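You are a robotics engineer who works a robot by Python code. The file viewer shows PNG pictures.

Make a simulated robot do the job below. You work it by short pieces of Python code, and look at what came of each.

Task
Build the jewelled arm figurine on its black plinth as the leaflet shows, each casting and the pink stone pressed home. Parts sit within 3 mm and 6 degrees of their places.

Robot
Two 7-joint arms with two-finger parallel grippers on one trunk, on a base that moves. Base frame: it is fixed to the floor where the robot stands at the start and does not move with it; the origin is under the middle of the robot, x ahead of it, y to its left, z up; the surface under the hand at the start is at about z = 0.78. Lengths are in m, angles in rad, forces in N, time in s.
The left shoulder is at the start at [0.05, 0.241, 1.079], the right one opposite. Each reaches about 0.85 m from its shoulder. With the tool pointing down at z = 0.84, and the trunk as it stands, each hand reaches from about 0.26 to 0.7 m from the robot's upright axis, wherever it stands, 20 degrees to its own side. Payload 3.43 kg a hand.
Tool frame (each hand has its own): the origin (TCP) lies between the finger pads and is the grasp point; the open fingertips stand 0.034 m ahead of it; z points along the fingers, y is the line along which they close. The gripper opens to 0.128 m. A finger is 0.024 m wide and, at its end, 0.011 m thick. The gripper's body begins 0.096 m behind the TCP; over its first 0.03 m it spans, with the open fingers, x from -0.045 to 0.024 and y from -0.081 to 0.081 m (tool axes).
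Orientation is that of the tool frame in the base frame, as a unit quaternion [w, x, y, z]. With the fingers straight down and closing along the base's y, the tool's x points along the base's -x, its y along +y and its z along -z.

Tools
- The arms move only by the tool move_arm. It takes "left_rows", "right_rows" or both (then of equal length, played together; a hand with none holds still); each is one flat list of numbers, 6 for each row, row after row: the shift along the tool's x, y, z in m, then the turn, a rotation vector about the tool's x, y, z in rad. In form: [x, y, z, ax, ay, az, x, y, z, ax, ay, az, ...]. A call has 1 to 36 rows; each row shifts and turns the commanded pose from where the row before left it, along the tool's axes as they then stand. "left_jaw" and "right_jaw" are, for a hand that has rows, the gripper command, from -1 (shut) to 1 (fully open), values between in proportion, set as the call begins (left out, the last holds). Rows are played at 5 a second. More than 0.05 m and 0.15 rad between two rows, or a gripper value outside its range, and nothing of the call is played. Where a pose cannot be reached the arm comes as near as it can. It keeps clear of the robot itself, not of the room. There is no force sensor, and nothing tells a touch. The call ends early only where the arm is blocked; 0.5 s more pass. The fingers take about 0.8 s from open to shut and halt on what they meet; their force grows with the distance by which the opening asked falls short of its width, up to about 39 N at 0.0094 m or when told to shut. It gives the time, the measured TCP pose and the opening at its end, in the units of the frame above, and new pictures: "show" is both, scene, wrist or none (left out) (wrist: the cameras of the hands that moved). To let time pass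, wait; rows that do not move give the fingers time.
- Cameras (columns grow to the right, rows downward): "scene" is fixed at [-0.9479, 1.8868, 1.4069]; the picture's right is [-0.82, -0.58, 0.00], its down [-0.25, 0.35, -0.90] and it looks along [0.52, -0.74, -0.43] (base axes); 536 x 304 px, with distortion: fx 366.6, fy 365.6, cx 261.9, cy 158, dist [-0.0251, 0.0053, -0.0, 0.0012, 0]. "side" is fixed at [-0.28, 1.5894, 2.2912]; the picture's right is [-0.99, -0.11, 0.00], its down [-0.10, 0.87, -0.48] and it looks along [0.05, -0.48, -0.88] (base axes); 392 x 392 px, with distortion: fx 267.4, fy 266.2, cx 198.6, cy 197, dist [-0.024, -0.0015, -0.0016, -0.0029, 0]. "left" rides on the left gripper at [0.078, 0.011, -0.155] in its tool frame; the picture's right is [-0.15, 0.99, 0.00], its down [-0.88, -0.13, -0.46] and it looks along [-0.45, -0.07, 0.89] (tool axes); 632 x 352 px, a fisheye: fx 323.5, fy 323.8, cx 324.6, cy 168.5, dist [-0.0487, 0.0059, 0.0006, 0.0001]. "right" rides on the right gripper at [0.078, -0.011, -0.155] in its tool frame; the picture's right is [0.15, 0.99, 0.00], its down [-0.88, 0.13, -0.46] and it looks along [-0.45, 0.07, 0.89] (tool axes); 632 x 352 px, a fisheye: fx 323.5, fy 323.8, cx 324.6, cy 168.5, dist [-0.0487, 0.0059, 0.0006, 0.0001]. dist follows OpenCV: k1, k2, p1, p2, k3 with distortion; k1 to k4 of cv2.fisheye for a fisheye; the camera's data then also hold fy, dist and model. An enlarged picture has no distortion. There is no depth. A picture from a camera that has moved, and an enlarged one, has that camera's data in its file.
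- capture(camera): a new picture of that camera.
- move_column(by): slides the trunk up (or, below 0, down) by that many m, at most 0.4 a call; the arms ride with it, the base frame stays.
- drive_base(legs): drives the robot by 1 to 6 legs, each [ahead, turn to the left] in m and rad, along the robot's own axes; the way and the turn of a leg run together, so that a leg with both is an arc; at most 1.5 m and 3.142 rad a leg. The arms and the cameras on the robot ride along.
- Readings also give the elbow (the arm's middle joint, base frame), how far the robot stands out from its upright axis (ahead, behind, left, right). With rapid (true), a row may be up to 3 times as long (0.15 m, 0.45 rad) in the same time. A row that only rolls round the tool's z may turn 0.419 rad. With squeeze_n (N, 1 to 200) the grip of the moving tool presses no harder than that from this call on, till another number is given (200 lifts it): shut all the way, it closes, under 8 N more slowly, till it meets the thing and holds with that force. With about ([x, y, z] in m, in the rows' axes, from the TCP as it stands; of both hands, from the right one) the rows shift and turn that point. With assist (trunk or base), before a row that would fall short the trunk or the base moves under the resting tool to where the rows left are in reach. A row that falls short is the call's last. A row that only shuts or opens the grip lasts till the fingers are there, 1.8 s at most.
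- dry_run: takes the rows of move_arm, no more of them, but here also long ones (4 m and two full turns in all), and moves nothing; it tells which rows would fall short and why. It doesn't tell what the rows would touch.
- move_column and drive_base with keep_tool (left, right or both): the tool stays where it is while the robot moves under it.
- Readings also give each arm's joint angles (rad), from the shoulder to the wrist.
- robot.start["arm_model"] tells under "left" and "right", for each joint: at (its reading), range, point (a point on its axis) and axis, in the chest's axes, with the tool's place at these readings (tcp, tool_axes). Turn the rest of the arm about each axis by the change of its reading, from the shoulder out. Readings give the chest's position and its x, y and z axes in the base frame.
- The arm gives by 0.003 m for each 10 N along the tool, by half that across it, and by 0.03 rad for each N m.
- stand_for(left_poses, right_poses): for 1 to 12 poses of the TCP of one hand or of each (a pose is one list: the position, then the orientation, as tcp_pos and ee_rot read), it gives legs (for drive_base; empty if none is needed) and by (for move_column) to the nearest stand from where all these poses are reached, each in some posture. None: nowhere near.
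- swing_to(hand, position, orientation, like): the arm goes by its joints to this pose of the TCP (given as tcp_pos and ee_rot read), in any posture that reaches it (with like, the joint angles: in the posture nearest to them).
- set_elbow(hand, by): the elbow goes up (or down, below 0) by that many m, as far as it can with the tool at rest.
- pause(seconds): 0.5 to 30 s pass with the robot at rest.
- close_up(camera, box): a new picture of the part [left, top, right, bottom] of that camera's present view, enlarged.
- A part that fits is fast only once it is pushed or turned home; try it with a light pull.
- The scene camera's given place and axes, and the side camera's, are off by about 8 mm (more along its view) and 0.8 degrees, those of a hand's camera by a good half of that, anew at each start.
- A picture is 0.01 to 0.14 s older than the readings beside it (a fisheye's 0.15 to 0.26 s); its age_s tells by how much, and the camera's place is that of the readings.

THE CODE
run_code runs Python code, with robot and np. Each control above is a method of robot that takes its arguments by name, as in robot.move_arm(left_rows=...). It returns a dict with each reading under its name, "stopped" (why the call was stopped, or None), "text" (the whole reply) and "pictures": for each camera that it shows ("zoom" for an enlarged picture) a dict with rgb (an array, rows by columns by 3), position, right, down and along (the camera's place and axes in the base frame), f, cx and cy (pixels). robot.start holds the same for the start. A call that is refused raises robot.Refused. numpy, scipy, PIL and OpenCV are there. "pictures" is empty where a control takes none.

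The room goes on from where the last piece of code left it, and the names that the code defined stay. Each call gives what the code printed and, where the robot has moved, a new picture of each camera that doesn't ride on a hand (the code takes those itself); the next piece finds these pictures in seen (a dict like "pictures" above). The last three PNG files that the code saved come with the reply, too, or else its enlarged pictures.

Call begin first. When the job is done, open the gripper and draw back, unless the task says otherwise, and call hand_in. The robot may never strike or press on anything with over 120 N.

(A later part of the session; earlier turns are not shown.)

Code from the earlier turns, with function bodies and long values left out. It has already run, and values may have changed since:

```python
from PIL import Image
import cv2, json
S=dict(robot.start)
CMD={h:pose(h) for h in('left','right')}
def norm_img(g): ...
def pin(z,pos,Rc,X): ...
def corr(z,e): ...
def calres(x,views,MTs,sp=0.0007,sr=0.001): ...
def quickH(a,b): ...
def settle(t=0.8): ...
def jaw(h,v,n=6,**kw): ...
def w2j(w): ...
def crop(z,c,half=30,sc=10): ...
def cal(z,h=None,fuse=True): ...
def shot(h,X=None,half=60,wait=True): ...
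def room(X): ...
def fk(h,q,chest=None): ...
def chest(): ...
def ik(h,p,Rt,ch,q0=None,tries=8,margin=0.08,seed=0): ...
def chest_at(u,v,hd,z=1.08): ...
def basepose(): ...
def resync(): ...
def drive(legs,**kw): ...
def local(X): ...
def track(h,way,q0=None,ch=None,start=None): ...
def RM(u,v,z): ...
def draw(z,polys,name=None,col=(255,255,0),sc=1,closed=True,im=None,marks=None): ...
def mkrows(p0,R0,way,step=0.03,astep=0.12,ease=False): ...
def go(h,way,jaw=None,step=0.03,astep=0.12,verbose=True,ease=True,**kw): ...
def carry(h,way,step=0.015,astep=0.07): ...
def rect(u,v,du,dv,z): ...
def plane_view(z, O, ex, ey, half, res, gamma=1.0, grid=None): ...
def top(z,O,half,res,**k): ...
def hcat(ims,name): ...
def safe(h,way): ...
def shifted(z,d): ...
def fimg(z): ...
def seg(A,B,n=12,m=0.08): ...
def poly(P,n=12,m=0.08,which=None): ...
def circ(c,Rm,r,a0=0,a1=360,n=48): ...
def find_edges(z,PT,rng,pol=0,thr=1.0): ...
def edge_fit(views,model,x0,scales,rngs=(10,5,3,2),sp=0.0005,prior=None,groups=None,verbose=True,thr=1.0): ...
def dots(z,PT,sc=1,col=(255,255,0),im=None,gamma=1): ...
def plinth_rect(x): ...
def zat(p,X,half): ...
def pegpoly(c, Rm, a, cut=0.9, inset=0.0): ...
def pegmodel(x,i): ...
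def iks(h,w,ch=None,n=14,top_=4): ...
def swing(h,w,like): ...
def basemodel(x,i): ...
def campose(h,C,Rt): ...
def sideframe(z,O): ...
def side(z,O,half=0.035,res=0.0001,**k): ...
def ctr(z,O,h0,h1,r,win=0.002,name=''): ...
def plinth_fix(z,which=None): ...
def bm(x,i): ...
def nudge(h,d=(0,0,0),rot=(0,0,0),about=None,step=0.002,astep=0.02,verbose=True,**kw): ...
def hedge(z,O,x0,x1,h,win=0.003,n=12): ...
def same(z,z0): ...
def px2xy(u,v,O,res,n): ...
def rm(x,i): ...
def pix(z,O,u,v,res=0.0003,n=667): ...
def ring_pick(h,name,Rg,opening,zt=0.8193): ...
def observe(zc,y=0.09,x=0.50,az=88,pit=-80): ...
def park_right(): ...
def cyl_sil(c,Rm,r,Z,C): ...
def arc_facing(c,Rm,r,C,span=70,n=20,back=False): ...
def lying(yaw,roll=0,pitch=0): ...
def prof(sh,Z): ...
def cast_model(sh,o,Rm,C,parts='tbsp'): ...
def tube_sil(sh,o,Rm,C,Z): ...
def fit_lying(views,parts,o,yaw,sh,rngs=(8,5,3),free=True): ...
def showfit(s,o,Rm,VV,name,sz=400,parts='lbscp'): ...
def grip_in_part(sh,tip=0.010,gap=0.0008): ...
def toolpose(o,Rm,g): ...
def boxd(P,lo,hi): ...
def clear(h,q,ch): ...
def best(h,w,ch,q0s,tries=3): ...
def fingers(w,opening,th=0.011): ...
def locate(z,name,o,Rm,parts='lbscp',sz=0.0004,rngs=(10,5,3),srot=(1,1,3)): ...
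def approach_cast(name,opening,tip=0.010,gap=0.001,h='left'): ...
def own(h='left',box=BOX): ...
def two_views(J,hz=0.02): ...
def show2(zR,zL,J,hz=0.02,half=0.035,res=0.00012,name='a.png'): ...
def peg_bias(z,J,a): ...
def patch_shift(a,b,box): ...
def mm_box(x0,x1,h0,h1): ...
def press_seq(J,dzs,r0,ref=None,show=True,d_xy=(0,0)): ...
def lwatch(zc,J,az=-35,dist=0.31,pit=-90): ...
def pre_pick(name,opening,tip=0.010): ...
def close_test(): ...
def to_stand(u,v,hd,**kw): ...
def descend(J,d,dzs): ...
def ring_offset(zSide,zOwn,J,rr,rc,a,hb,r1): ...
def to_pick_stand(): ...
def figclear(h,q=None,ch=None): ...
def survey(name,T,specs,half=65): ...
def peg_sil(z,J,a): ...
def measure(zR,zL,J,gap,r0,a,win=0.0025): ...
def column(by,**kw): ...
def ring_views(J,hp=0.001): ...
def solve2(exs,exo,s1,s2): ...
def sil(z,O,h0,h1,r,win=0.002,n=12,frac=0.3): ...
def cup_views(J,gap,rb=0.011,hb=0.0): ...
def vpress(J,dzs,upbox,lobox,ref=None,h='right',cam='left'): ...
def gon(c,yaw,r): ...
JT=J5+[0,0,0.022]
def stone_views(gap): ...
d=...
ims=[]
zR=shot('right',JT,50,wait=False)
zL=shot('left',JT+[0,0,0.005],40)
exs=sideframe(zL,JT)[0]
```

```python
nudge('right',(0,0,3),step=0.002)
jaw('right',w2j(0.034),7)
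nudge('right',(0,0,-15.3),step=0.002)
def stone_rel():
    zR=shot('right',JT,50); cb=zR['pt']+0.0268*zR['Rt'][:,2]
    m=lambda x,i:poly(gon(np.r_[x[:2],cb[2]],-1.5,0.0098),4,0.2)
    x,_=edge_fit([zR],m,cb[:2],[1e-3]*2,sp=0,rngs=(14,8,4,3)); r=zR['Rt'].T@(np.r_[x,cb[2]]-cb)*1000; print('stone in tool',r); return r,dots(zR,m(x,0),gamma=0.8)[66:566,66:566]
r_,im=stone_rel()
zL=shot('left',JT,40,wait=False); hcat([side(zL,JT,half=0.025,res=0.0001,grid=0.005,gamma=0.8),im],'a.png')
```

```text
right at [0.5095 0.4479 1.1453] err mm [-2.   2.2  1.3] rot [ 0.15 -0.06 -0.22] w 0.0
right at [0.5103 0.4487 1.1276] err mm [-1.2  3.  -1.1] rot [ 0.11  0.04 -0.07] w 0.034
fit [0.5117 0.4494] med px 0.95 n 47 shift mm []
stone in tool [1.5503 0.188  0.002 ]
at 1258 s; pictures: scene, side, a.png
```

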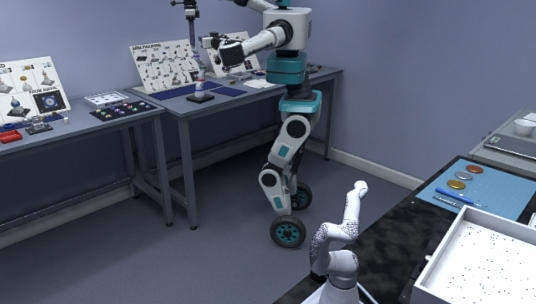

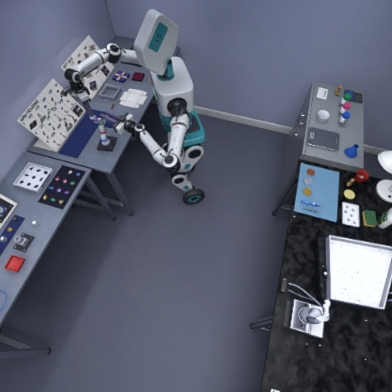

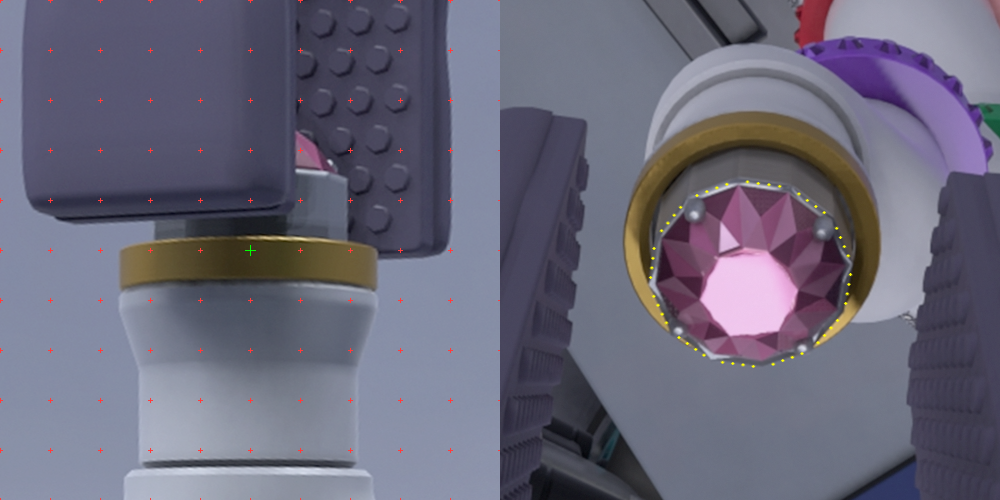

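```python
import inspect
def viewT(): return side(shot('left',JT+[0,0,0.012],40),JT+[0,0,0.005],half=0.03,res=0.0001,gamma=0.8)
v0=viewT()
jaw('right',-1,10,squeeze_n=12); print(S['right_width'])
v1=viewT()
print('part',patch_shift(v0,v1,mm_box(8,11,1,7)),'figure',patch_shift(v0,v1,mm_box(-15,15,-18,-4.8)))
hcat([v0,v1],'a.png')
```

```text
0.0184
part [ 0.009  -0.0199] figure [ 0.3301 -0.0079]
at 1263 s; pictures: scene, side, a.png
```

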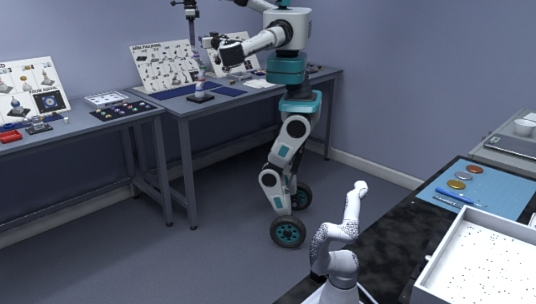

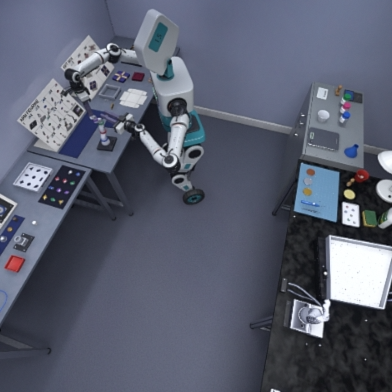

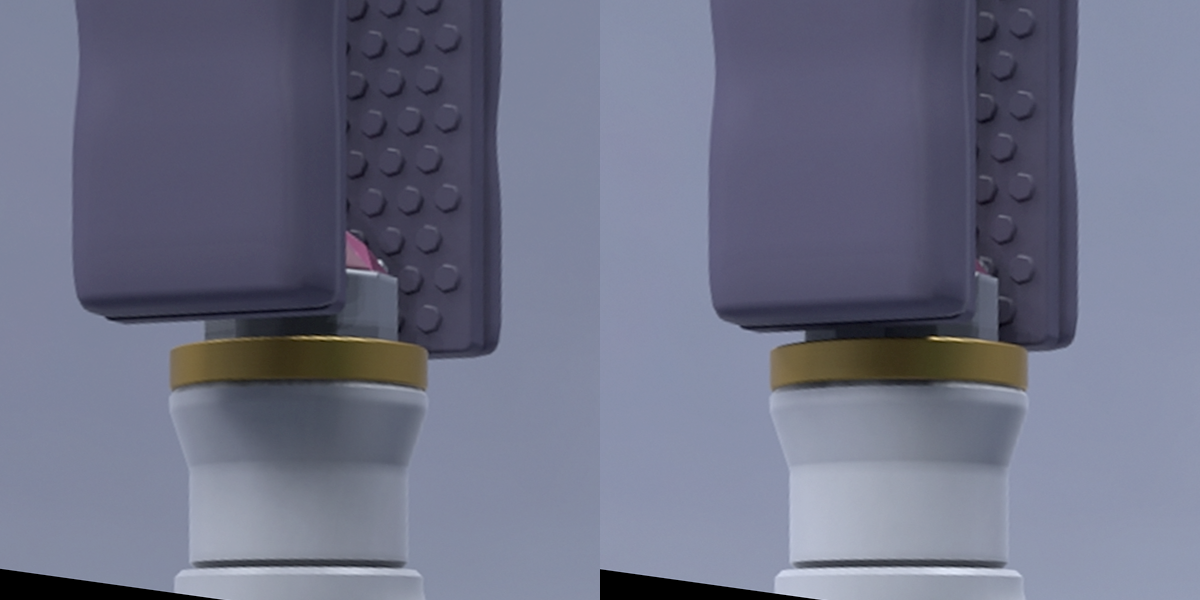

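```python
ims=[v1]
for dz in (1,1,-2):
    nudge('right',(0,0,dz),step=0.001); v=viewT(); ims.append(v)
    print(dz,'stone',np.round(patch_shift(v1,v,mm_box(7.5,10.5,0,4)),2),'finger',np.round(patch_shift(v1,v,mm_box(-20,-5,-3,6)),2),'figure',np.round(patch_shift(v1,v,mm_box(-15,15,-18,-4.8)),2))
hcat([i[200:440,180:480] for i in ims],'a.png')
```

```text
right at [0.5105 0.4485 1.1278] err mm [-1.   2.8 -1.9] rot [ 0.11  0.04 -0.22] w 0.0184
1 stone [-0.02  0.01] finger [0.04 0.03] figure [0.01 0.03]
right at [0.5108 0.4477 1.1305] err mm [-0.7  2.  -0.2] rot [ 0.15 -0.06 -0.07] w 0.0184
1 stone [0.73 2.68] finger [0.73 2.78] figure [0.09 0.21]
right at [0.5103 0.4478 1.1273] err mm [-1.2  2.1 -1.4] rot [ 0.15 -0.06 -0.22] w 0.0184
-2 stone [ 0.21 -0.15] finger [ 0.19 -0.14] figure [-0.04 -0.03]
at 1268 s; pictures: scene, side, a.png
```

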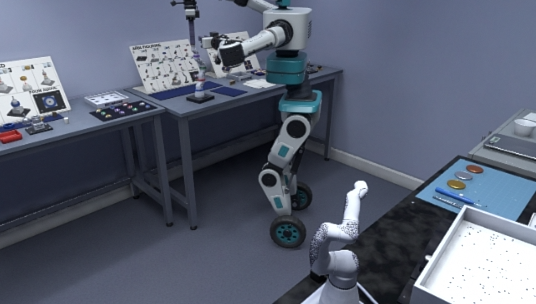

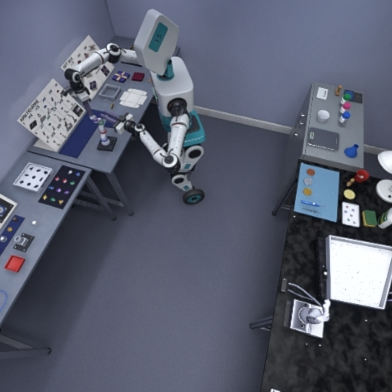

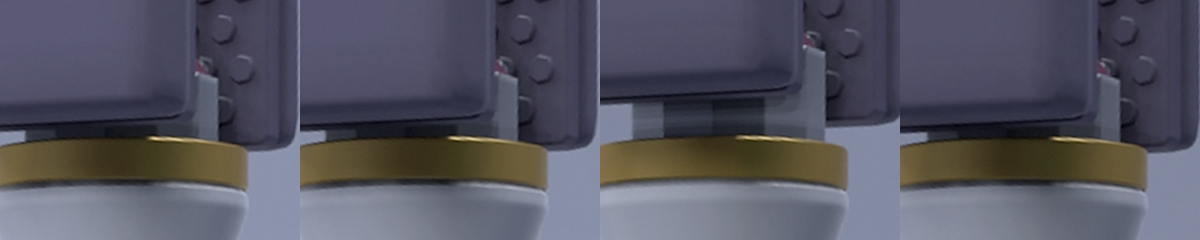

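```python
import os,time
print(os.getcwd()); 
for f in sorted(os.listdir('.'),key=lambda f:os.path.getmtime(f)): print(f,os.path.getsize(f),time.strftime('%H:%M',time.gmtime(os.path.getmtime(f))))
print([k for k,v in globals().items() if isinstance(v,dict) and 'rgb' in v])
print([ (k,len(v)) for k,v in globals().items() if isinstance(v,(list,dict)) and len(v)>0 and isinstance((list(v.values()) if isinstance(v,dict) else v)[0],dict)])
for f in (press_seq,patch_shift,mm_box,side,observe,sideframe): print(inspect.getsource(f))
```

```text
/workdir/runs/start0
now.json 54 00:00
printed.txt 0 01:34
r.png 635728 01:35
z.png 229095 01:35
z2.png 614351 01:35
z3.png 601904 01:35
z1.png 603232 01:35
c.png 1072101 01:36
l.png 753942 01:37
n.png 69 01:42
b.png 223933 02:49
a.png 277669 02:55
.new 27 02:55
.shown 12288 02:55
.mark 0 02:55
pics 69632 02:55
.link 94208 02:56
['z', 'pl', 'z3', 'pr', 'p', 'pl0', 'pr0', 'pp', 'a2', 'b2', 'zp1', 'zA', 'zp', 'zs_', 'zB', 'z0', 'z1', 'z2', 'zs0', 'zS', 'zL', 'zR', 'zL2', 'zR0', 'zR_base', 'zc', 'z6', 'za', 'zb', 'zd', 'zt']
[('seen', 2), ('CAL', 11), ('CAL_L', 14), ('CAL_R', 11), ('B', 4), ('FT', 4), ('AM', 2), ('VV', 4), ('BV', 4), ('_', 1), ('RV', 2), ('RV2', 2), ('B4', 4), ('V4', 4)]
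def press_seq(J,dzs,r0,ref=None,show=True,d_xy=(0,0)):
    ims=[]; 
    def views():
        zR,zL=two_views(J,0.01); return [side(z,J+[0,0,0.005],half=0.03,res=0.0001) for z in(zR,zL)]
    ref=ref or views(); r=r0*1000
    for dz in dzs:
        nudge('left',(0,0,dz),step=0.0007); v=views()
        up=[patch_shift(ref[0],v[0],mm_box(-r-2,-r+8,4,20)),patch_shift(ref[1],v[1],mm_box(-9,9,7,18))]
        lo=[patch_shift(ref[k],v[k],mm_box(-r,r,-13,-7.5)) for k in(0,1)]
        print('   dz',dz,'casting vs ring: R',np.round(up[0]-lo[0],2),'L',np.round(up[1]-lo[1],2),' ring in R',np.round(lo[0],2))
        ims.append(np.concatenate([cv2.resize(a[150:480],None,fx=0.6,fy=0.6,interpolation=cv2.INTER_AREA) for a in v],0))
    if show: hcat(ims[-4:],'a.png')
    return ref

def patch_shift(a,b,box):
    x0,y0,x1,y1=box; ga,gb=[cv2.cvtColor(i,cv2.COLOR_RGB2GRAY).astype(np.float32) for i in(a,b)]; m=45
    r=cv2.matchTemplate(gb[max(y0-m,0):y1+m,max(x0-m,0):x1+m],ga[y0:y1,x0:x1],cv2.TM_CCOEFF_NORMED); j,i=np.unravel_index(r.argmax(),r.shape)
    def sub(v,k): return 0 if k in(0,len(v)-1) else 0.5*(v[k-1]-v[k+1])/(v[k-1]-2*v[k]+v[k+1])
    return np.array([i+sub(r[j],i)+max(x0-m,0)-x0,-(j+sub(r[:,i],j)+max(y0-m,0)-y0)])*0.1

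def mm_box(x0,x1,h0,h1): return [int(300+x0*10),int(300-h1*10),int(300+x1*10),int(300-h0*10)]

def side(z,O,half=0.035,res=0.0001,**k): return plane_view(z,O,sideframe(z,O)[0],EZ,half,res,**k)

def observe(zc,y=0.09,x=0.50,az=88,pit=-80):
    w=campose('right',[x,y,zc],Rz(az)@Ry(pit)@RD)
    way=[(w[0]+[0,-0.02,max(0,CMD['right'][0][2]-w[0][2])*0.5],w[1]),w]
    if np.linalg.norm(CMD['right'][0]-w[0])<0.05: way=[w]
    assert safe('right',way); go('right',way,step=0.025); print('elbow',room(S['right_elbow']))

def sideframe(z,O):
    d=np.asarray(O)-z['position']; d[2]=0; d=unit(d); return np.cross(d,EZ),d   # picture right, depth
at 1268 s; pictures: none, as the robot has not moved
```

View /workdir/runs/start0/z3.png

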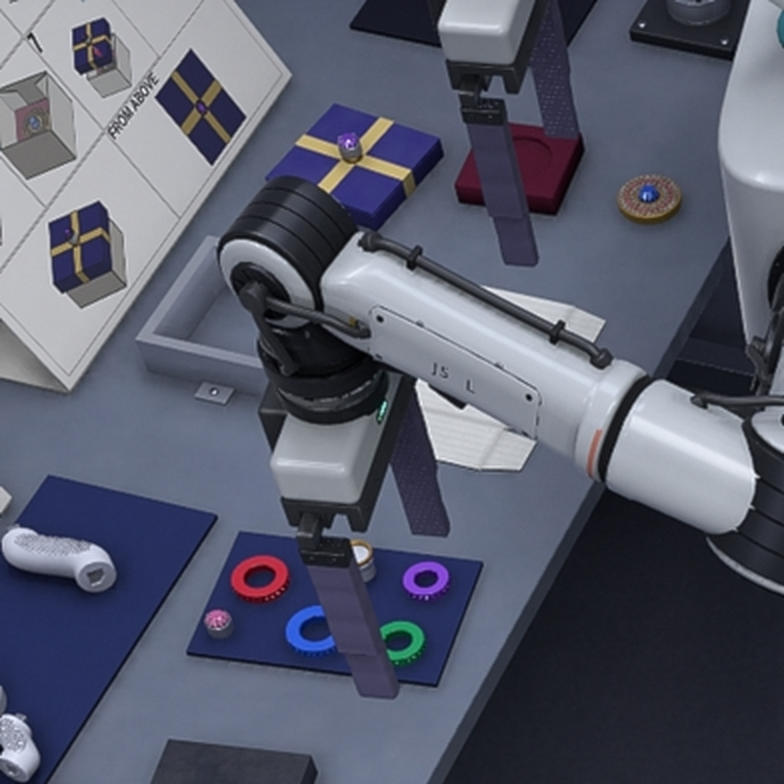

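View /workdir/runs/start0/z2.png

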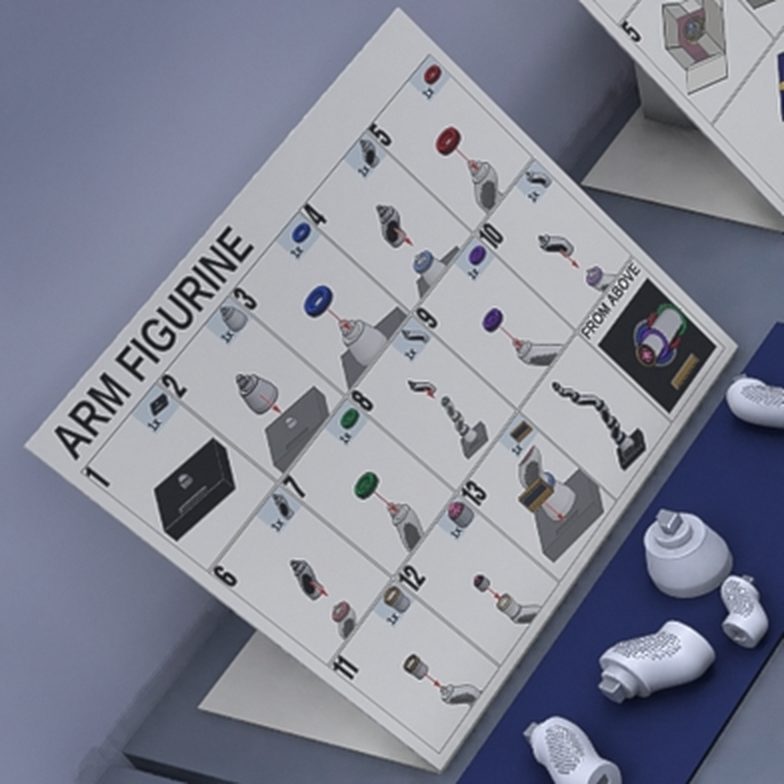

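View /workdir/runs/start0/z1.png

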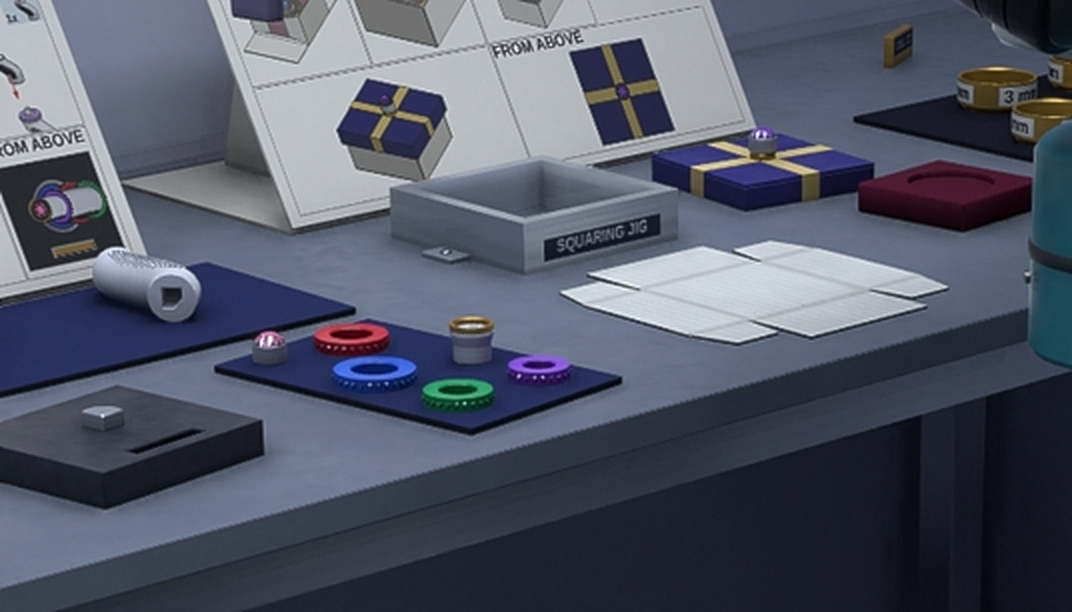

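View /workdir/runs/start0/c.png

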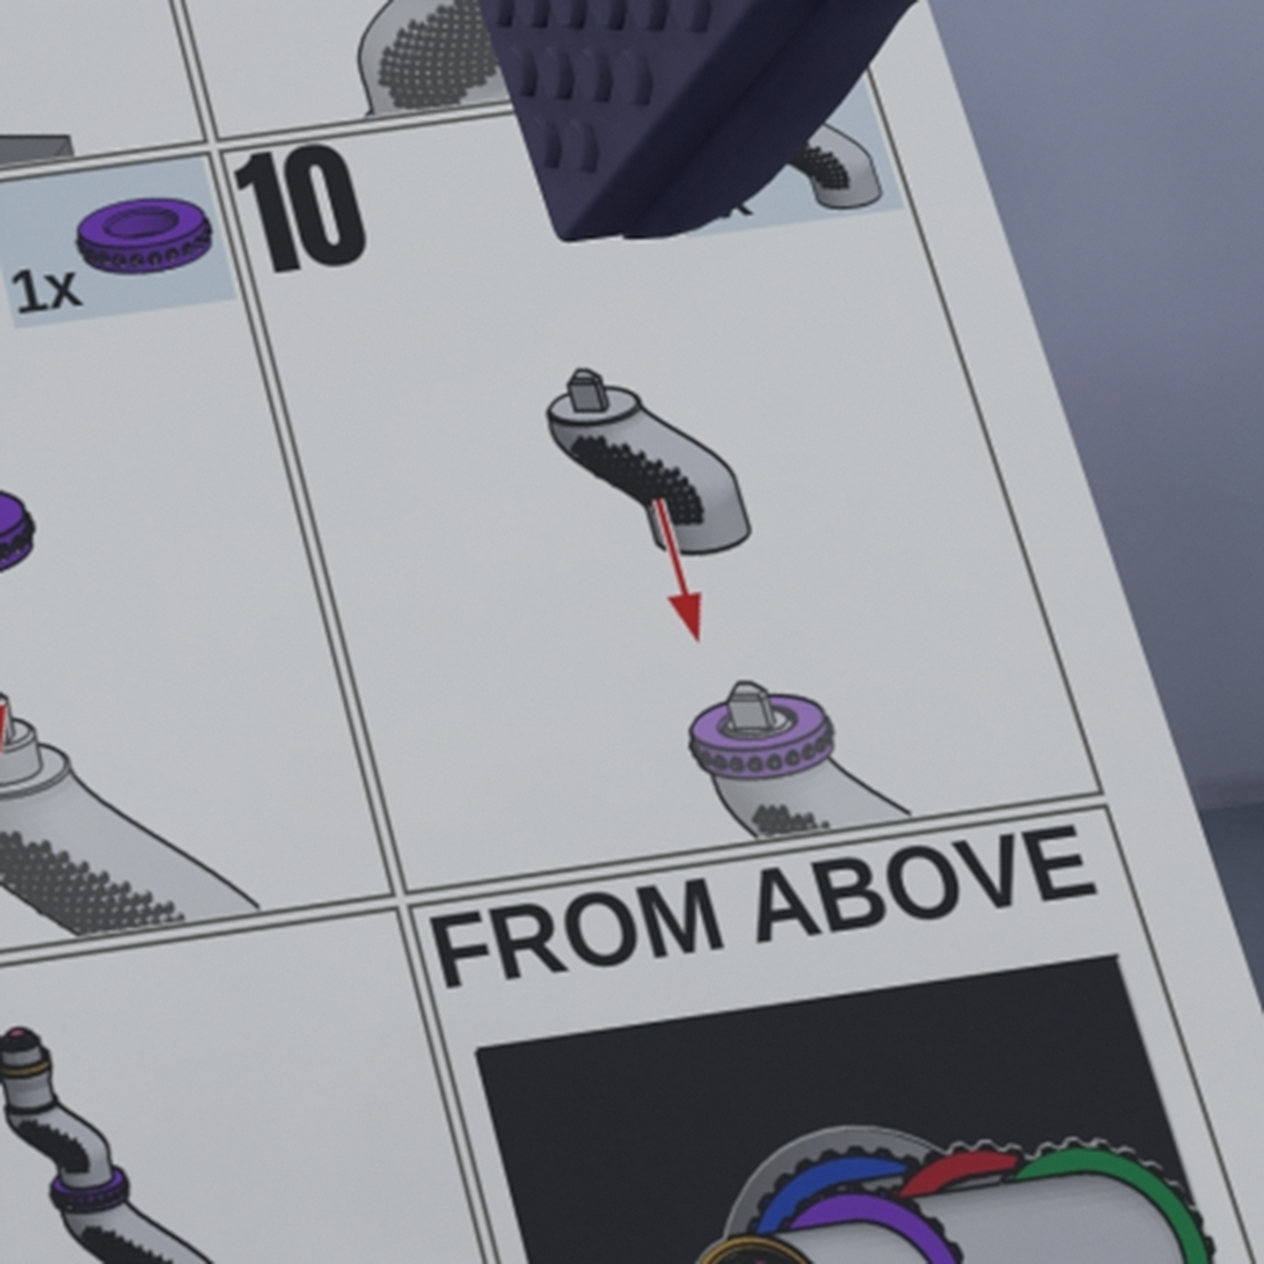

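```python
def meas(tag,v=None):
    v=viewT() if v is None else v
    fg=patch_shift(v1,v,mm_box(-15,15,-18,-4.8)); st=patch_shift(v1,v,mm_box(7.5,10.5,0,4)); fi=patch_shift(v1,v,mm_box(-20,-5,-3,6))
    print('   ',tag,'stone-fig',np.round(st-fg,2),'finger-fig',np.round(fi-fg,2),'figure',np.round(fg,2),'cmd z',round(CMD['right'][0][2],4),'meas',S['right_tcp_pos'])
    return v
ims=[meas('now')]
for dz in (-1,-1,-1,-1):
    nudge('right',(0,0,dz),step=0.001,verbose=False); ims.append(meas(dz))
hcat([i[200:440,200:440] for i in ims],'a.png')
```

```text
now stone-fig [ 0.21 -0.12] finger-fig [ 0.22 -0.11] figure [-0.03  0.01] cmd z 1.1287 meas [0.5103, 0.4479, 1.1273]
    -1 stone-fig [ 0.21 -0.15] finger-fig [ 0.11 -0.16] figure [-0.41 -0.14] cmd z 1.1277 meas [0.5102, 0.4486, 1.127]
    -1 stone-fig [ 0.34 -0.23] finger-fig [ 0.22 -0.23] figure [-0.46 -0.13] cmd z 1.1267 meas [0.51, 0.4487, 1.1268]
    -1 stone-fig [ 0.35 -0.2 ] finger-fig [ 0.29 -0.21] figure [-0.41 -0.16] cmd z 1.1257 meas [0.5099, 0.4487, 1.1268]
    -1 stone-fig [ 0.45 -0.28] finger-fig [ 0.35 -0.25] figure [-0.47 -0.22] cmd z 1.1247 meas [0.5088, 0.448, 1.126]
at 1274 s; pictures: scene, side, a.png
```

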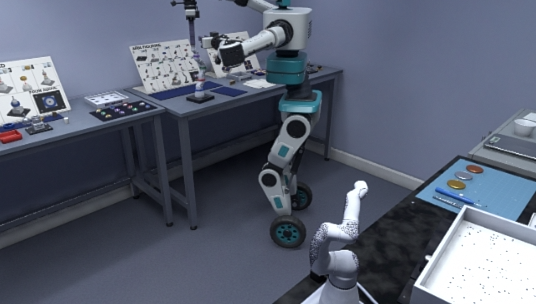

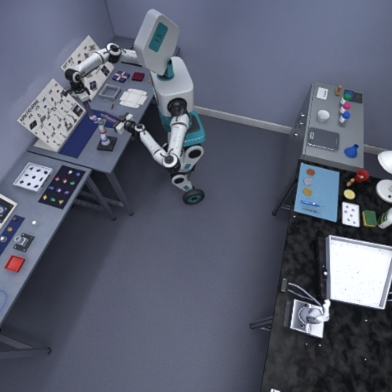

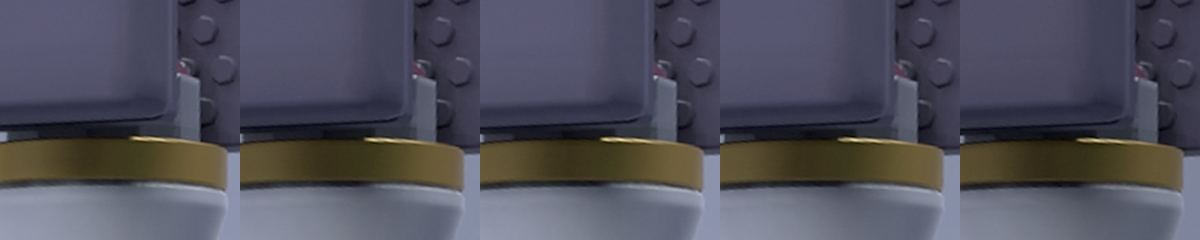

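```python
ims=[]
for dz in (-1,-1,3,2.5):
    nudge('right',(0,0,dz),step=0.001,verbose=False); ims.append(meas(dz))
jaw('right',w2j(0.030),8); ims.append(meas('open'))
hcat([i[200:440,200:440] for i in ims],'a.png')
print('vs v0 (before test): stone',patch_shift(v0,ims[-1],mm_box(6.5,10.5,0,4)),'figure',patch_shift(v0,ims[-1],mm_box(-15,15,-18,-4.8)))
hcat([v0[150:450,150:450],ims[-1][150:450,150:450]],'b.png')
```

```text
-1 stone-fig [ 0.26 -0.25] finger-fig [ 0.11 -0.26] figure [-0.93 -0.24] cmd z 1.1237 meas [0.5092, 0.4485, 1.126]
    -1 stone-fig [ 0.44 -0.4 ] finger-fig [ 0.32 -0.33] figure [-1.29 -1.44] cmd z 1.1227 meas [0.5091, 0.448, 1.1259]
    3 stone-fig [ 0.64 -0.26] finger-fig [ 0.57 -0.24] figure [-0.86 -1.32] cmd z 1.1257 meas [0.5108, 0.4467, 1.1274]
    2.5 stone-fig [ 0.28 -0.08] finger-fig [ 0.3  -0.07] figure [-0.49 -0.43] cmd z 1.1282 meas [0.5111, 0.4468, 1.1278]
    open stone-fig [ 0.47 -0.03] finger-fig [-2.15  0.6 ] figure [-0.64 -0.44] cmd z 1.1282 meas [0.5111, 0.4468, 1.1278]
vs v0 (before test): stone [-0.1154 -0.5169] figure [-0.3541 -0.4122]
at 1284 s; pictures: scene, side, a.png, b.png
```

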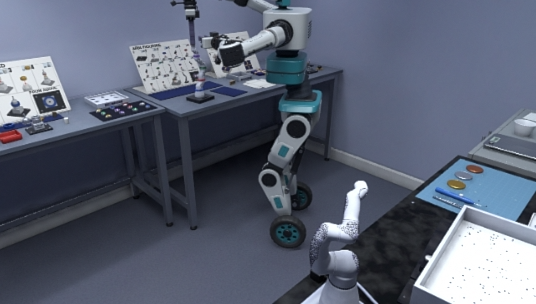

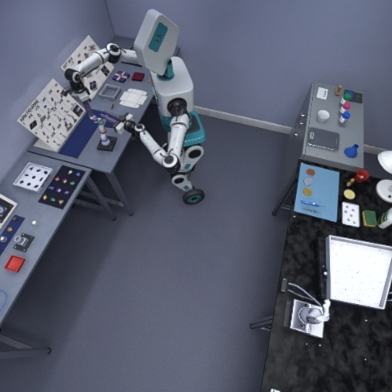

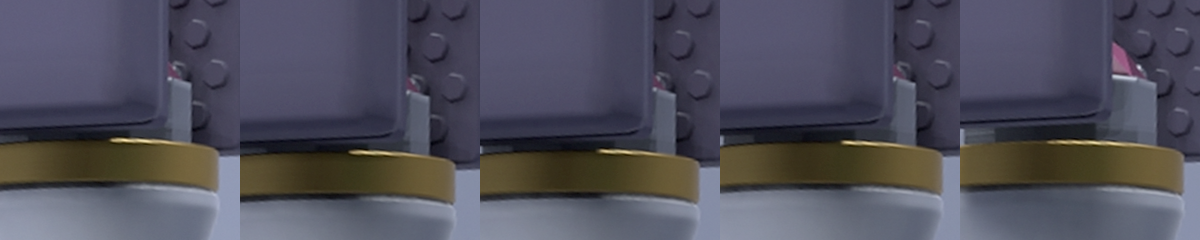

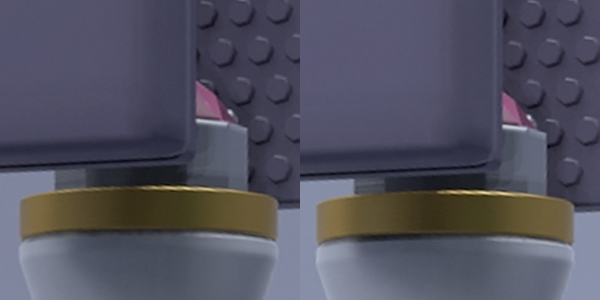

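```python
jaw('right',-1,14,squeeze_n=2); print('w',S['right_width'])
robot.pause(seconds=1.5); r=jaw('right',-1,2); print('w',S['right_width'])
ims=[meas('pinched')]
for dz in (1.5,1.5,1):
    nudge('right',(0,0,dz),step=0.001,verbose=False); ims.append(meas(dz)); print('w',S['right_width'])
hcat([i[180:440,180:480] for i in ims],'a.png')
```

```text
w 0.0189
w 0.0189
    pinched stone-fig [ 0.19 -0.05] finger-fig [ 0.1  -0.07] figure [-0.36 -0.45] cmd z 1.1282 meas [0.5111, 0.4468, 1.1278]
    1.5 stone-fig [-0.67  0.79] finger-fig [-0.73  0.8 ] figure [-0.41 -0.4 ] cmd z 1.1297 meas [0.5114, 0.4498, 1.1282]
w 0.0189
    1.5 stone-fig [0.15 2.78] finger-fig [0.1  2.82] figure [-0.31 -0.3 ] cmd z 1.1312 meas [0.5112, 0.4491, 1.1306]
w 0.0189
    1 stone-fig [0.14 3.7 ] finger-fig [0.05 3.81] figure [-0.34 -0.29] cmd z 1.1322 meas [0.5104, 0.4479, 1.1315]
w 0.0189
at 1296 s; pictures: scene, side, a.png
```

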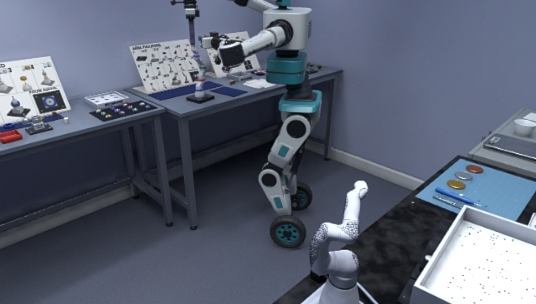

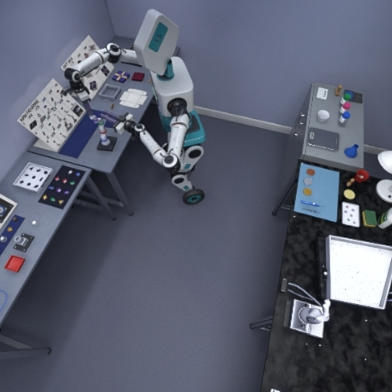

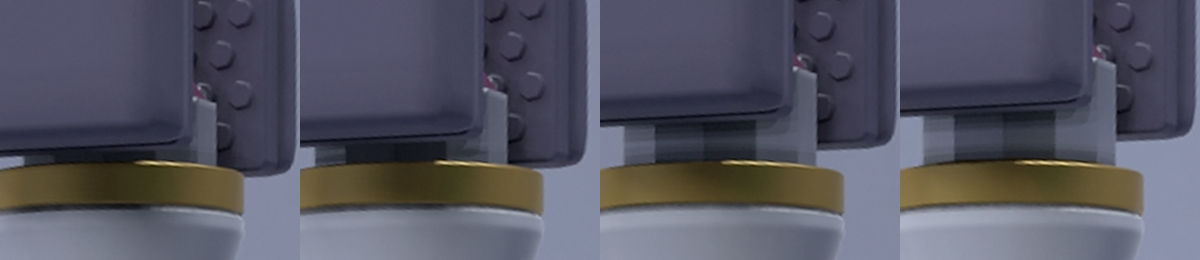

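```python
nudge('right',(0,0,-4),step=0.001); v=meas('back')
fs=sorted(os.listdir('pics'),key=lambda f:os.path.getmtime('pics/'+f)); print(len(fs))
print([(f,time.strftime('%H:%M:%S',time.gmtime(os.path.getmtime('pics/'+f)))) for f in fs[-260:] if 'zoom' in f or 'close' in f][:120])
print(fs[-12:])
```

```text
right at [0.5097 0.4468 1.1279] err mm [-1.8  1.1 -0.3] rot [ 0.26 -0.02 -0.32] w 0.0189
    back stone-fig [ 0.65 -0.16] finger-fig [ 0.65 -0.17] figure [-0.25 -0.4 ] cmd z 1.1282 meas [0.5095, 0.4469, 1.1279]
2094
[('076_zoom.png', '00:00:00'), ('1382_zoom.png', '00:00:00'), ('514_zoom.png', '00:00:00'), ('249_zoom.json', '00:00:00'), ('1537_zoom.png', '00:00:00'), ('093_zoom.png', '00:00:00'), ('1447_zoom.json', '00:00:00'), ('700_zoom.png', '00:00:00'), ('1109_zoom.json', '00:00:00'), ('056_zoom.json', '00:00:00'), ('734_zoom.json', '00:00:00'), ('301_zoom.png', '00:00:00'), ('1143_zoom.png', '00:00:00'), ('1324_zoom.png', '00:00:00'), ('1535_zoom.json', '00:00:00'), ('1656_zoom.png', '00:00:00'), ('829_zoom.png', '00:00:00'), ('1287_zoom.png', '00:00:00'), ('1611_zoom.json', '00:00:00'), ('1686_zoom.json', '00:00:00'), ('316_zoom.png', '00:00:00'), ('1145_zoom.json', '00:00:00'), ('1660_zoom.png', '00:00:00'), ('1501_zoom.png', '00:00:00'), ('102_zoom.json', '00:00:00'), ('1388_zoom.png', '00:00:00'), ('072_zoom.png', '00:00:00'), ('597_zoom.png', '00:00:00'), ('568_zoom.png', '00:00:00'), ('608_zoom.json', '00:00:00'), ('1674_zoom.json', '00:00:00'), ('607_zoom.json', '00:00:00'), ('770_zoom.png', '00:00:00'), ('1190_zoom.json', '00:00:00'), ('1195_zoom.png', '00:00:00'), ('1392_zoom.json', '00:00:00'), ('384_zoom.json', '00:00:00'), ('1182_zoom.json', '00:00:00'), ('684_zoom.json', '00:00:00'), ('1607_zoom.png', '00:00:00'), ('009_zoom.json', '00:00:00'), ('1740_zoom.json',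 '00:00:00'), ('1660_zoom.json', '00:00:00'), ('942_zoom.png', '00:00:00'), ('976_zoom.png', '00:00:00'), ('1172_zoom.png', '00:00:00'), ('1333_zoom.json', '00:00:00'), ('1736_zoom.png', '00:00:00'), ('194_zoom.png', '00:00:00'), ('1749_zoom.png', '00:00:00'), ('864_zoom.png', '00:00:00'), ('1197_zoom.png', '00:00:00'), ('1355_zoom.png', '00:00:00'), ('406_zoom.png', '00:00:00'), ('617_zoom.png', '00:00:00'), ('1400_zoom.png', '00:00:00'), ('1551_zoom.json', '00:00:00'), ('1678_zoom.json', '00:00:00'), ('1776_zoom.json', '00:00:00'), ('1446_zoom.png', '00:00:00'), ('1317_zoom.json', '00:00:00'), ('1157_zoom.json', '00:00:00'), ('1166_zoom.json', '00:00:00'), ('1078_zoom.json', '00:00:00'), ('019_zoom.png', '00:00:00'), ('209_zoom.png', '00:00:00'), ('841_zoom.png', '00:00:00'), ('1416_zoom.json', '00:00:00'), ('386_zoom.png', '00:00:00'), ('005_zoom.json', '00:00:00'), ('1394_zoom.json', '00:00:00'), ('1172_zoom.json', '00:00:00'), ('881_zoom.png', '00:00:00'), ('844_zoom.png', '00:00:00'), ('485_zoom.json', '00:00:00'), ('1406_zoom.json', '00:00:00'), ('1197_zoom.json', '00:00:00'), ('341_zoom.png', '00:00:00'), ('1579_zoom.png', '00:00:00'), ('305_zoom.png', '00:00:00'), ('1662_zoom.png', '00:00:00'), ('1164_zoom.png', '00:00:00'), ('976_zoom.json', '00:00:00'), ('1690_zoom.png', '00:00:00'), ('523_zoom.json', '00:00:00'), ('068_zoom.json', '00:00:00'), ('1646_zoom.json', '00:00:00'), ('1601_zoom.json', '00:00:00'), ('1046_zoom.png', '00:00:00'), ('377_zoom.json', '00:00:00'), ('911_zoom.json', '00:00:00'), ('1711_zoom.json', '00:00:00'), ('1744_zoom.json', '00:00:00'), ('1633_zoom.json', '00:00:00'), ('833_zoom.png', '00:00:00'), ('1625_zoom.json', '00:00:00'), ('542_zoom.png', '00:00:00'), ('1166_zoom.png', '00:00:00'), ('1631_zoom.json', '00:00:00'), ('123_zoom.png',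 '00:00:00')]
['724_right.png', '534_right.json', '1191_side.json', '1735_left.json', '1624_left.png', '1764_left.png', '542_zoom.png', '1158_left.json', '1166_zoom.png', '793_scene.json', '1631_zoom.json', '123_zoom.png']
at 1299 s; pictures: scene, side, 1789_zoom.png
```

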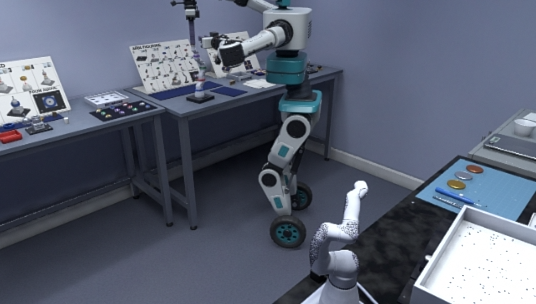

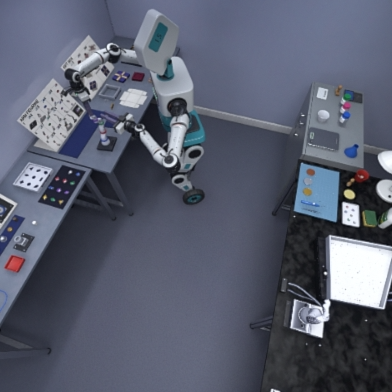

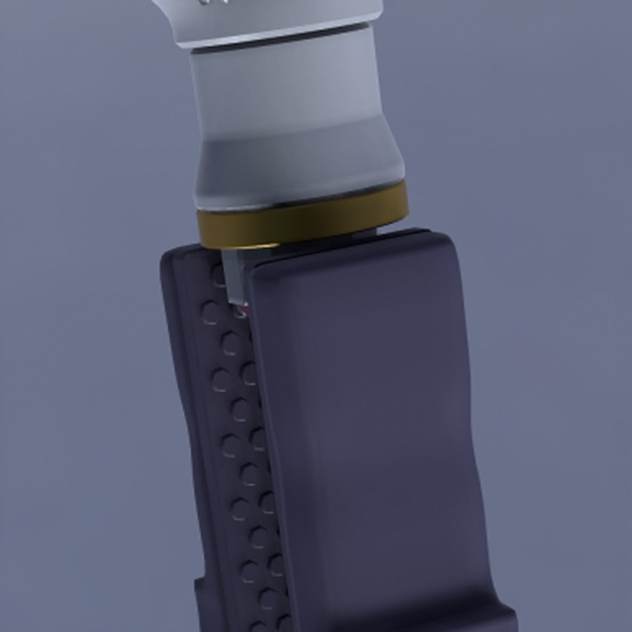

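```python
from PIL import Image
zs=sorted([int(f.split('_')[0]) for f in os.listdir('pics') if f.endswith('_zoom.png')])
sel=[n for n in zs if 1560<=n<=1760]; print(len(sel))
def sheet(ns,fn,w=150,cols=10):
    T=[]
    for n in ns:
        a=np.array(Image.open('pics/%03d_zoom.png'%n).convert('RGB')); a=cv2.resize(a,(w,w),interpolation=cv2.INTER_AREA); cv2.putText(a,str(n),(2,14),0,0.5,(255,255,0),1); T.append(a)
    while len(T)%cols: T.append(np.zeros((w,w,3),np.uint8))
    Image.fromarray(np.concatenate([np.concatenate(T[i:i+cols],1) for i in range(0,len(T),cols)],0)).save(fn)
sheet(sel,'a.png')
```

```text
48
at 1299 s; pictures: a.png
```

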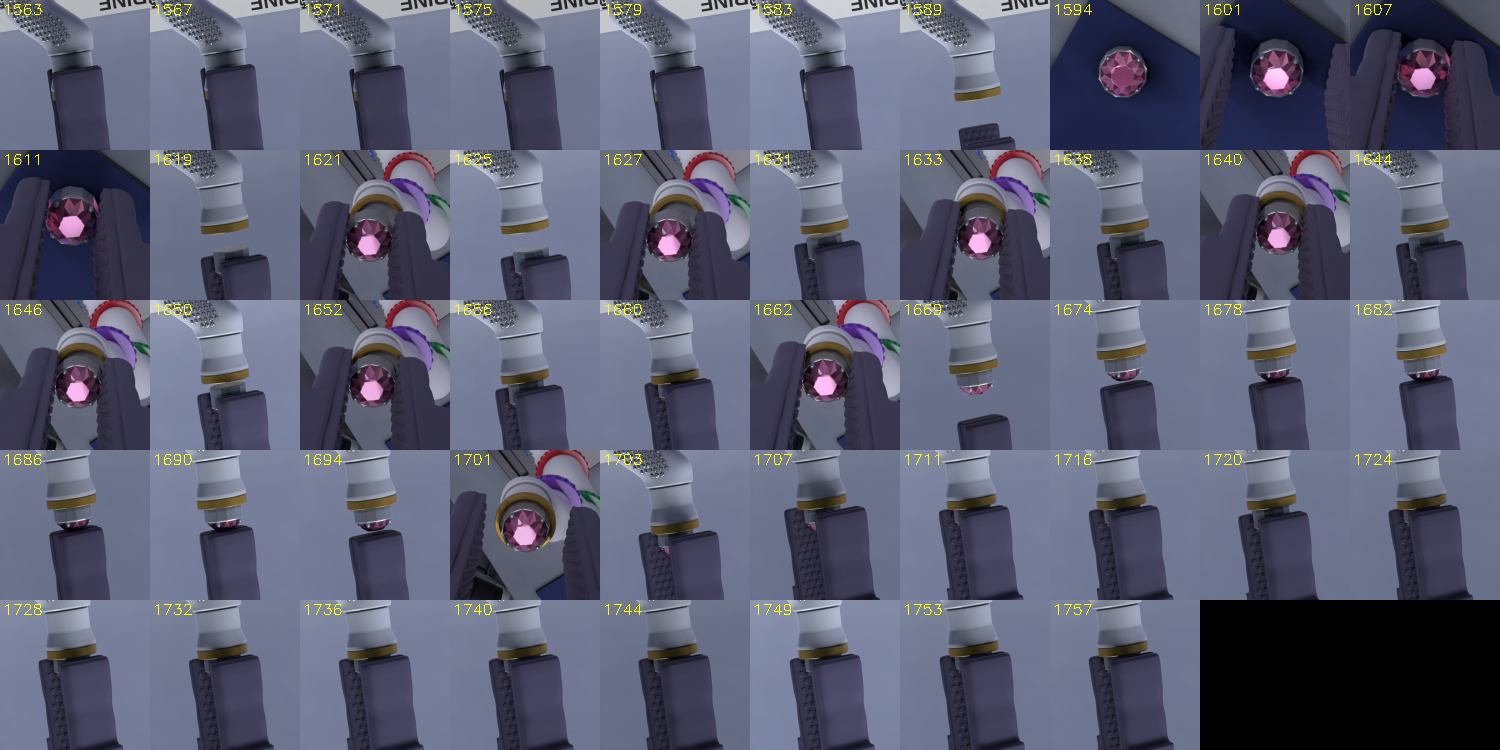

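```python
sel=[n for n in zs if 1330<=n<1560]; print(len(sel))
sheet(sel,'a.png')
L=lambda n: np.array(Image.open('pics/%03d_zoom.png'%n).convert('RGB'))
hcat([L(1619)[::-1,::-1],L(1669)[::-1,::-1]],'b.png')
```

```text
55
at 1299 s; pictures: a.png, b.png
```

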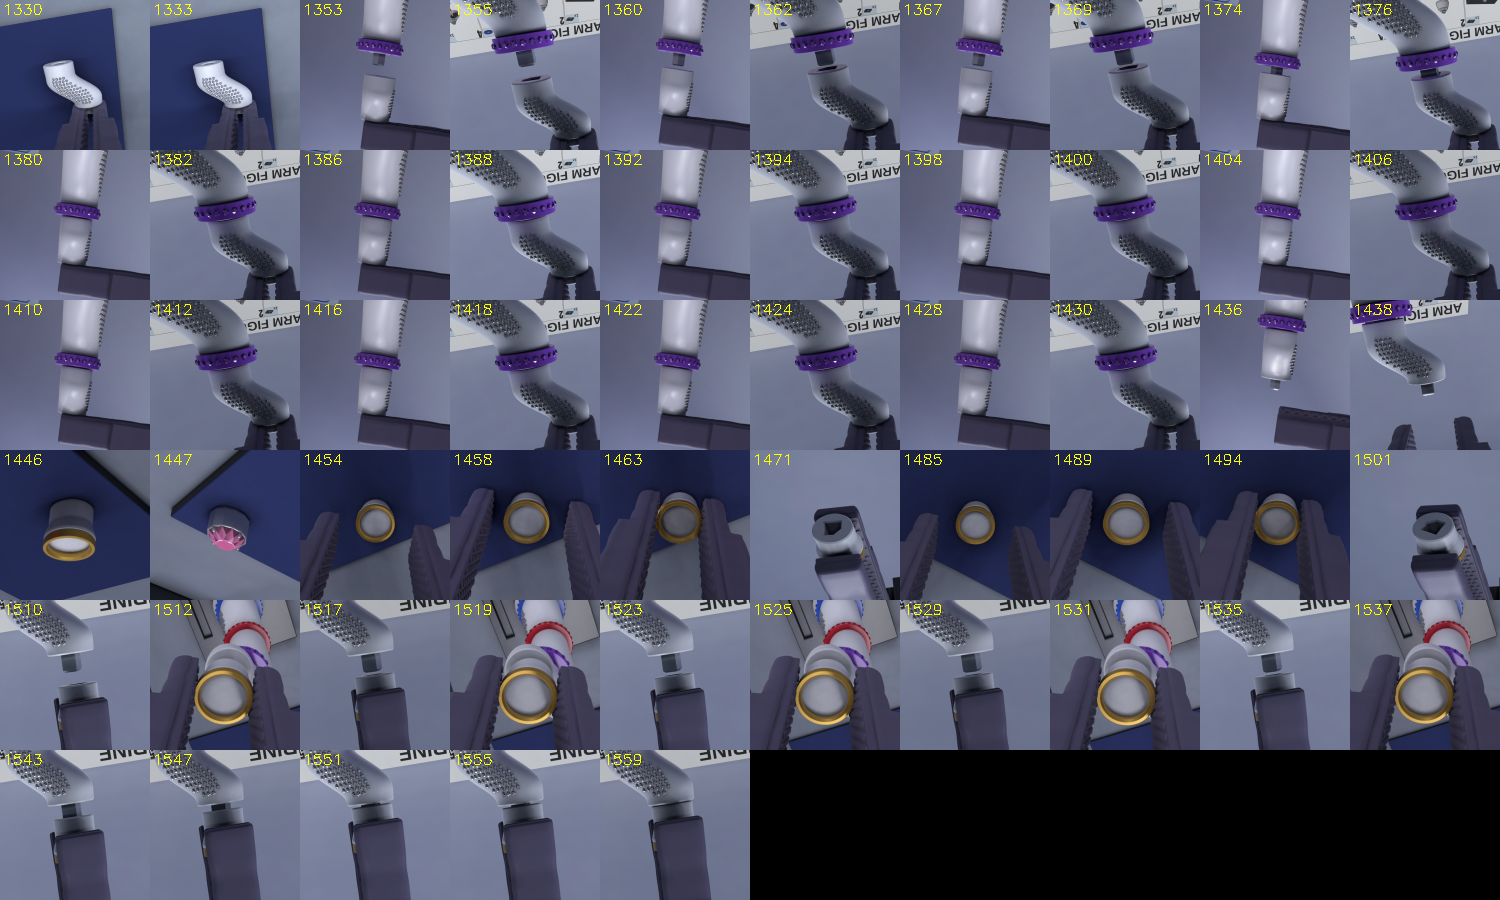

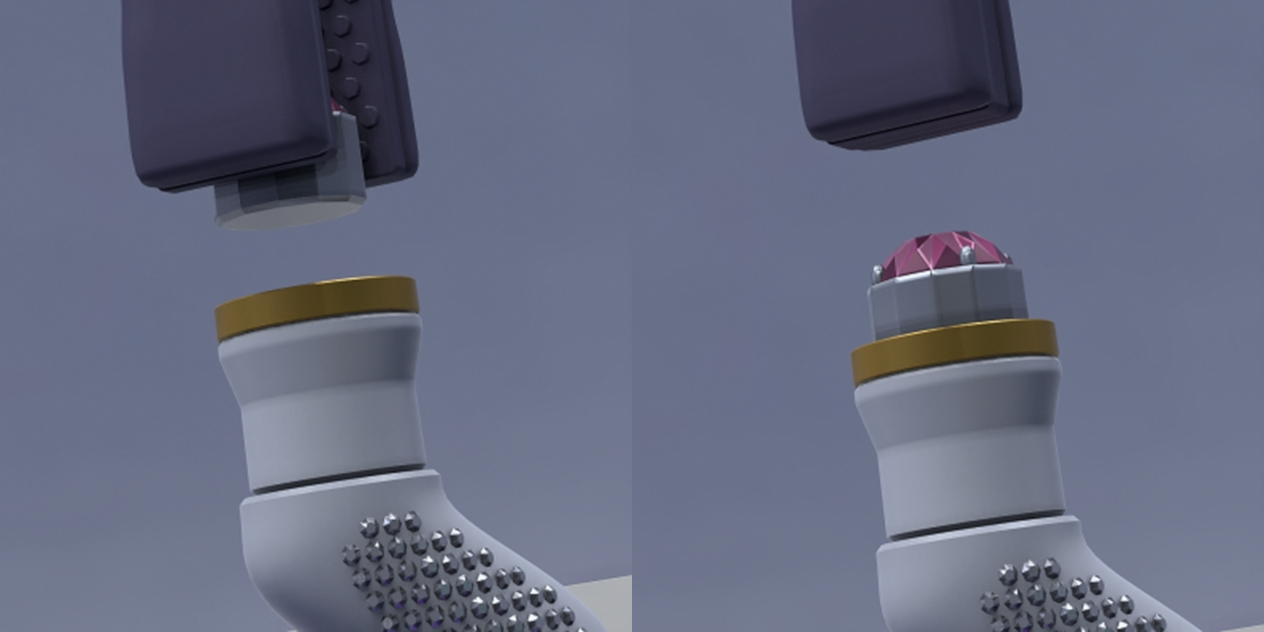

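```python
jaw('right',w2j(0.032),8,squeeze_n=200)
nudge('right',(0,0,20),step=0.004)
jaw('right',-1,8,squeeze_n=10)
def stone_off(v,show=False):
    g=cv2.GaussianBlur(v.astype(np.float32),(0,0),1.0)
    def edges(r0,r1,c0,c1,c2,c3):
        prof=g[r0:r1].mean(0); d=np.linalg.norm(np.gradient(prof,axis=0),axis=1)
        def pk(a,b):
            k=a+d[a:b].argmax(); return k+0.5*(d[k-1]-d[k+1])/(d[k-1]-2*d[k]+d[k+1])
        return pk(c0,c1),pk(c2,c3)
    return edges
vA=viewT(); hcat([vA],'a.png'); print(CMD['right'][0],S['right_tcp_pos'],S['right_width'])
```

```text
right at [0.5095 0.4506 1.1463] err mm [-2.   4.9 -1.9] rot [ 0.21  0.08 -0.17] w 0.0318
[0.5115 0.4457 1.1482] [0.5094, 0.4506, 1.1465] 0.0001
at 1308 s; pictures: scene, side, a.png
```

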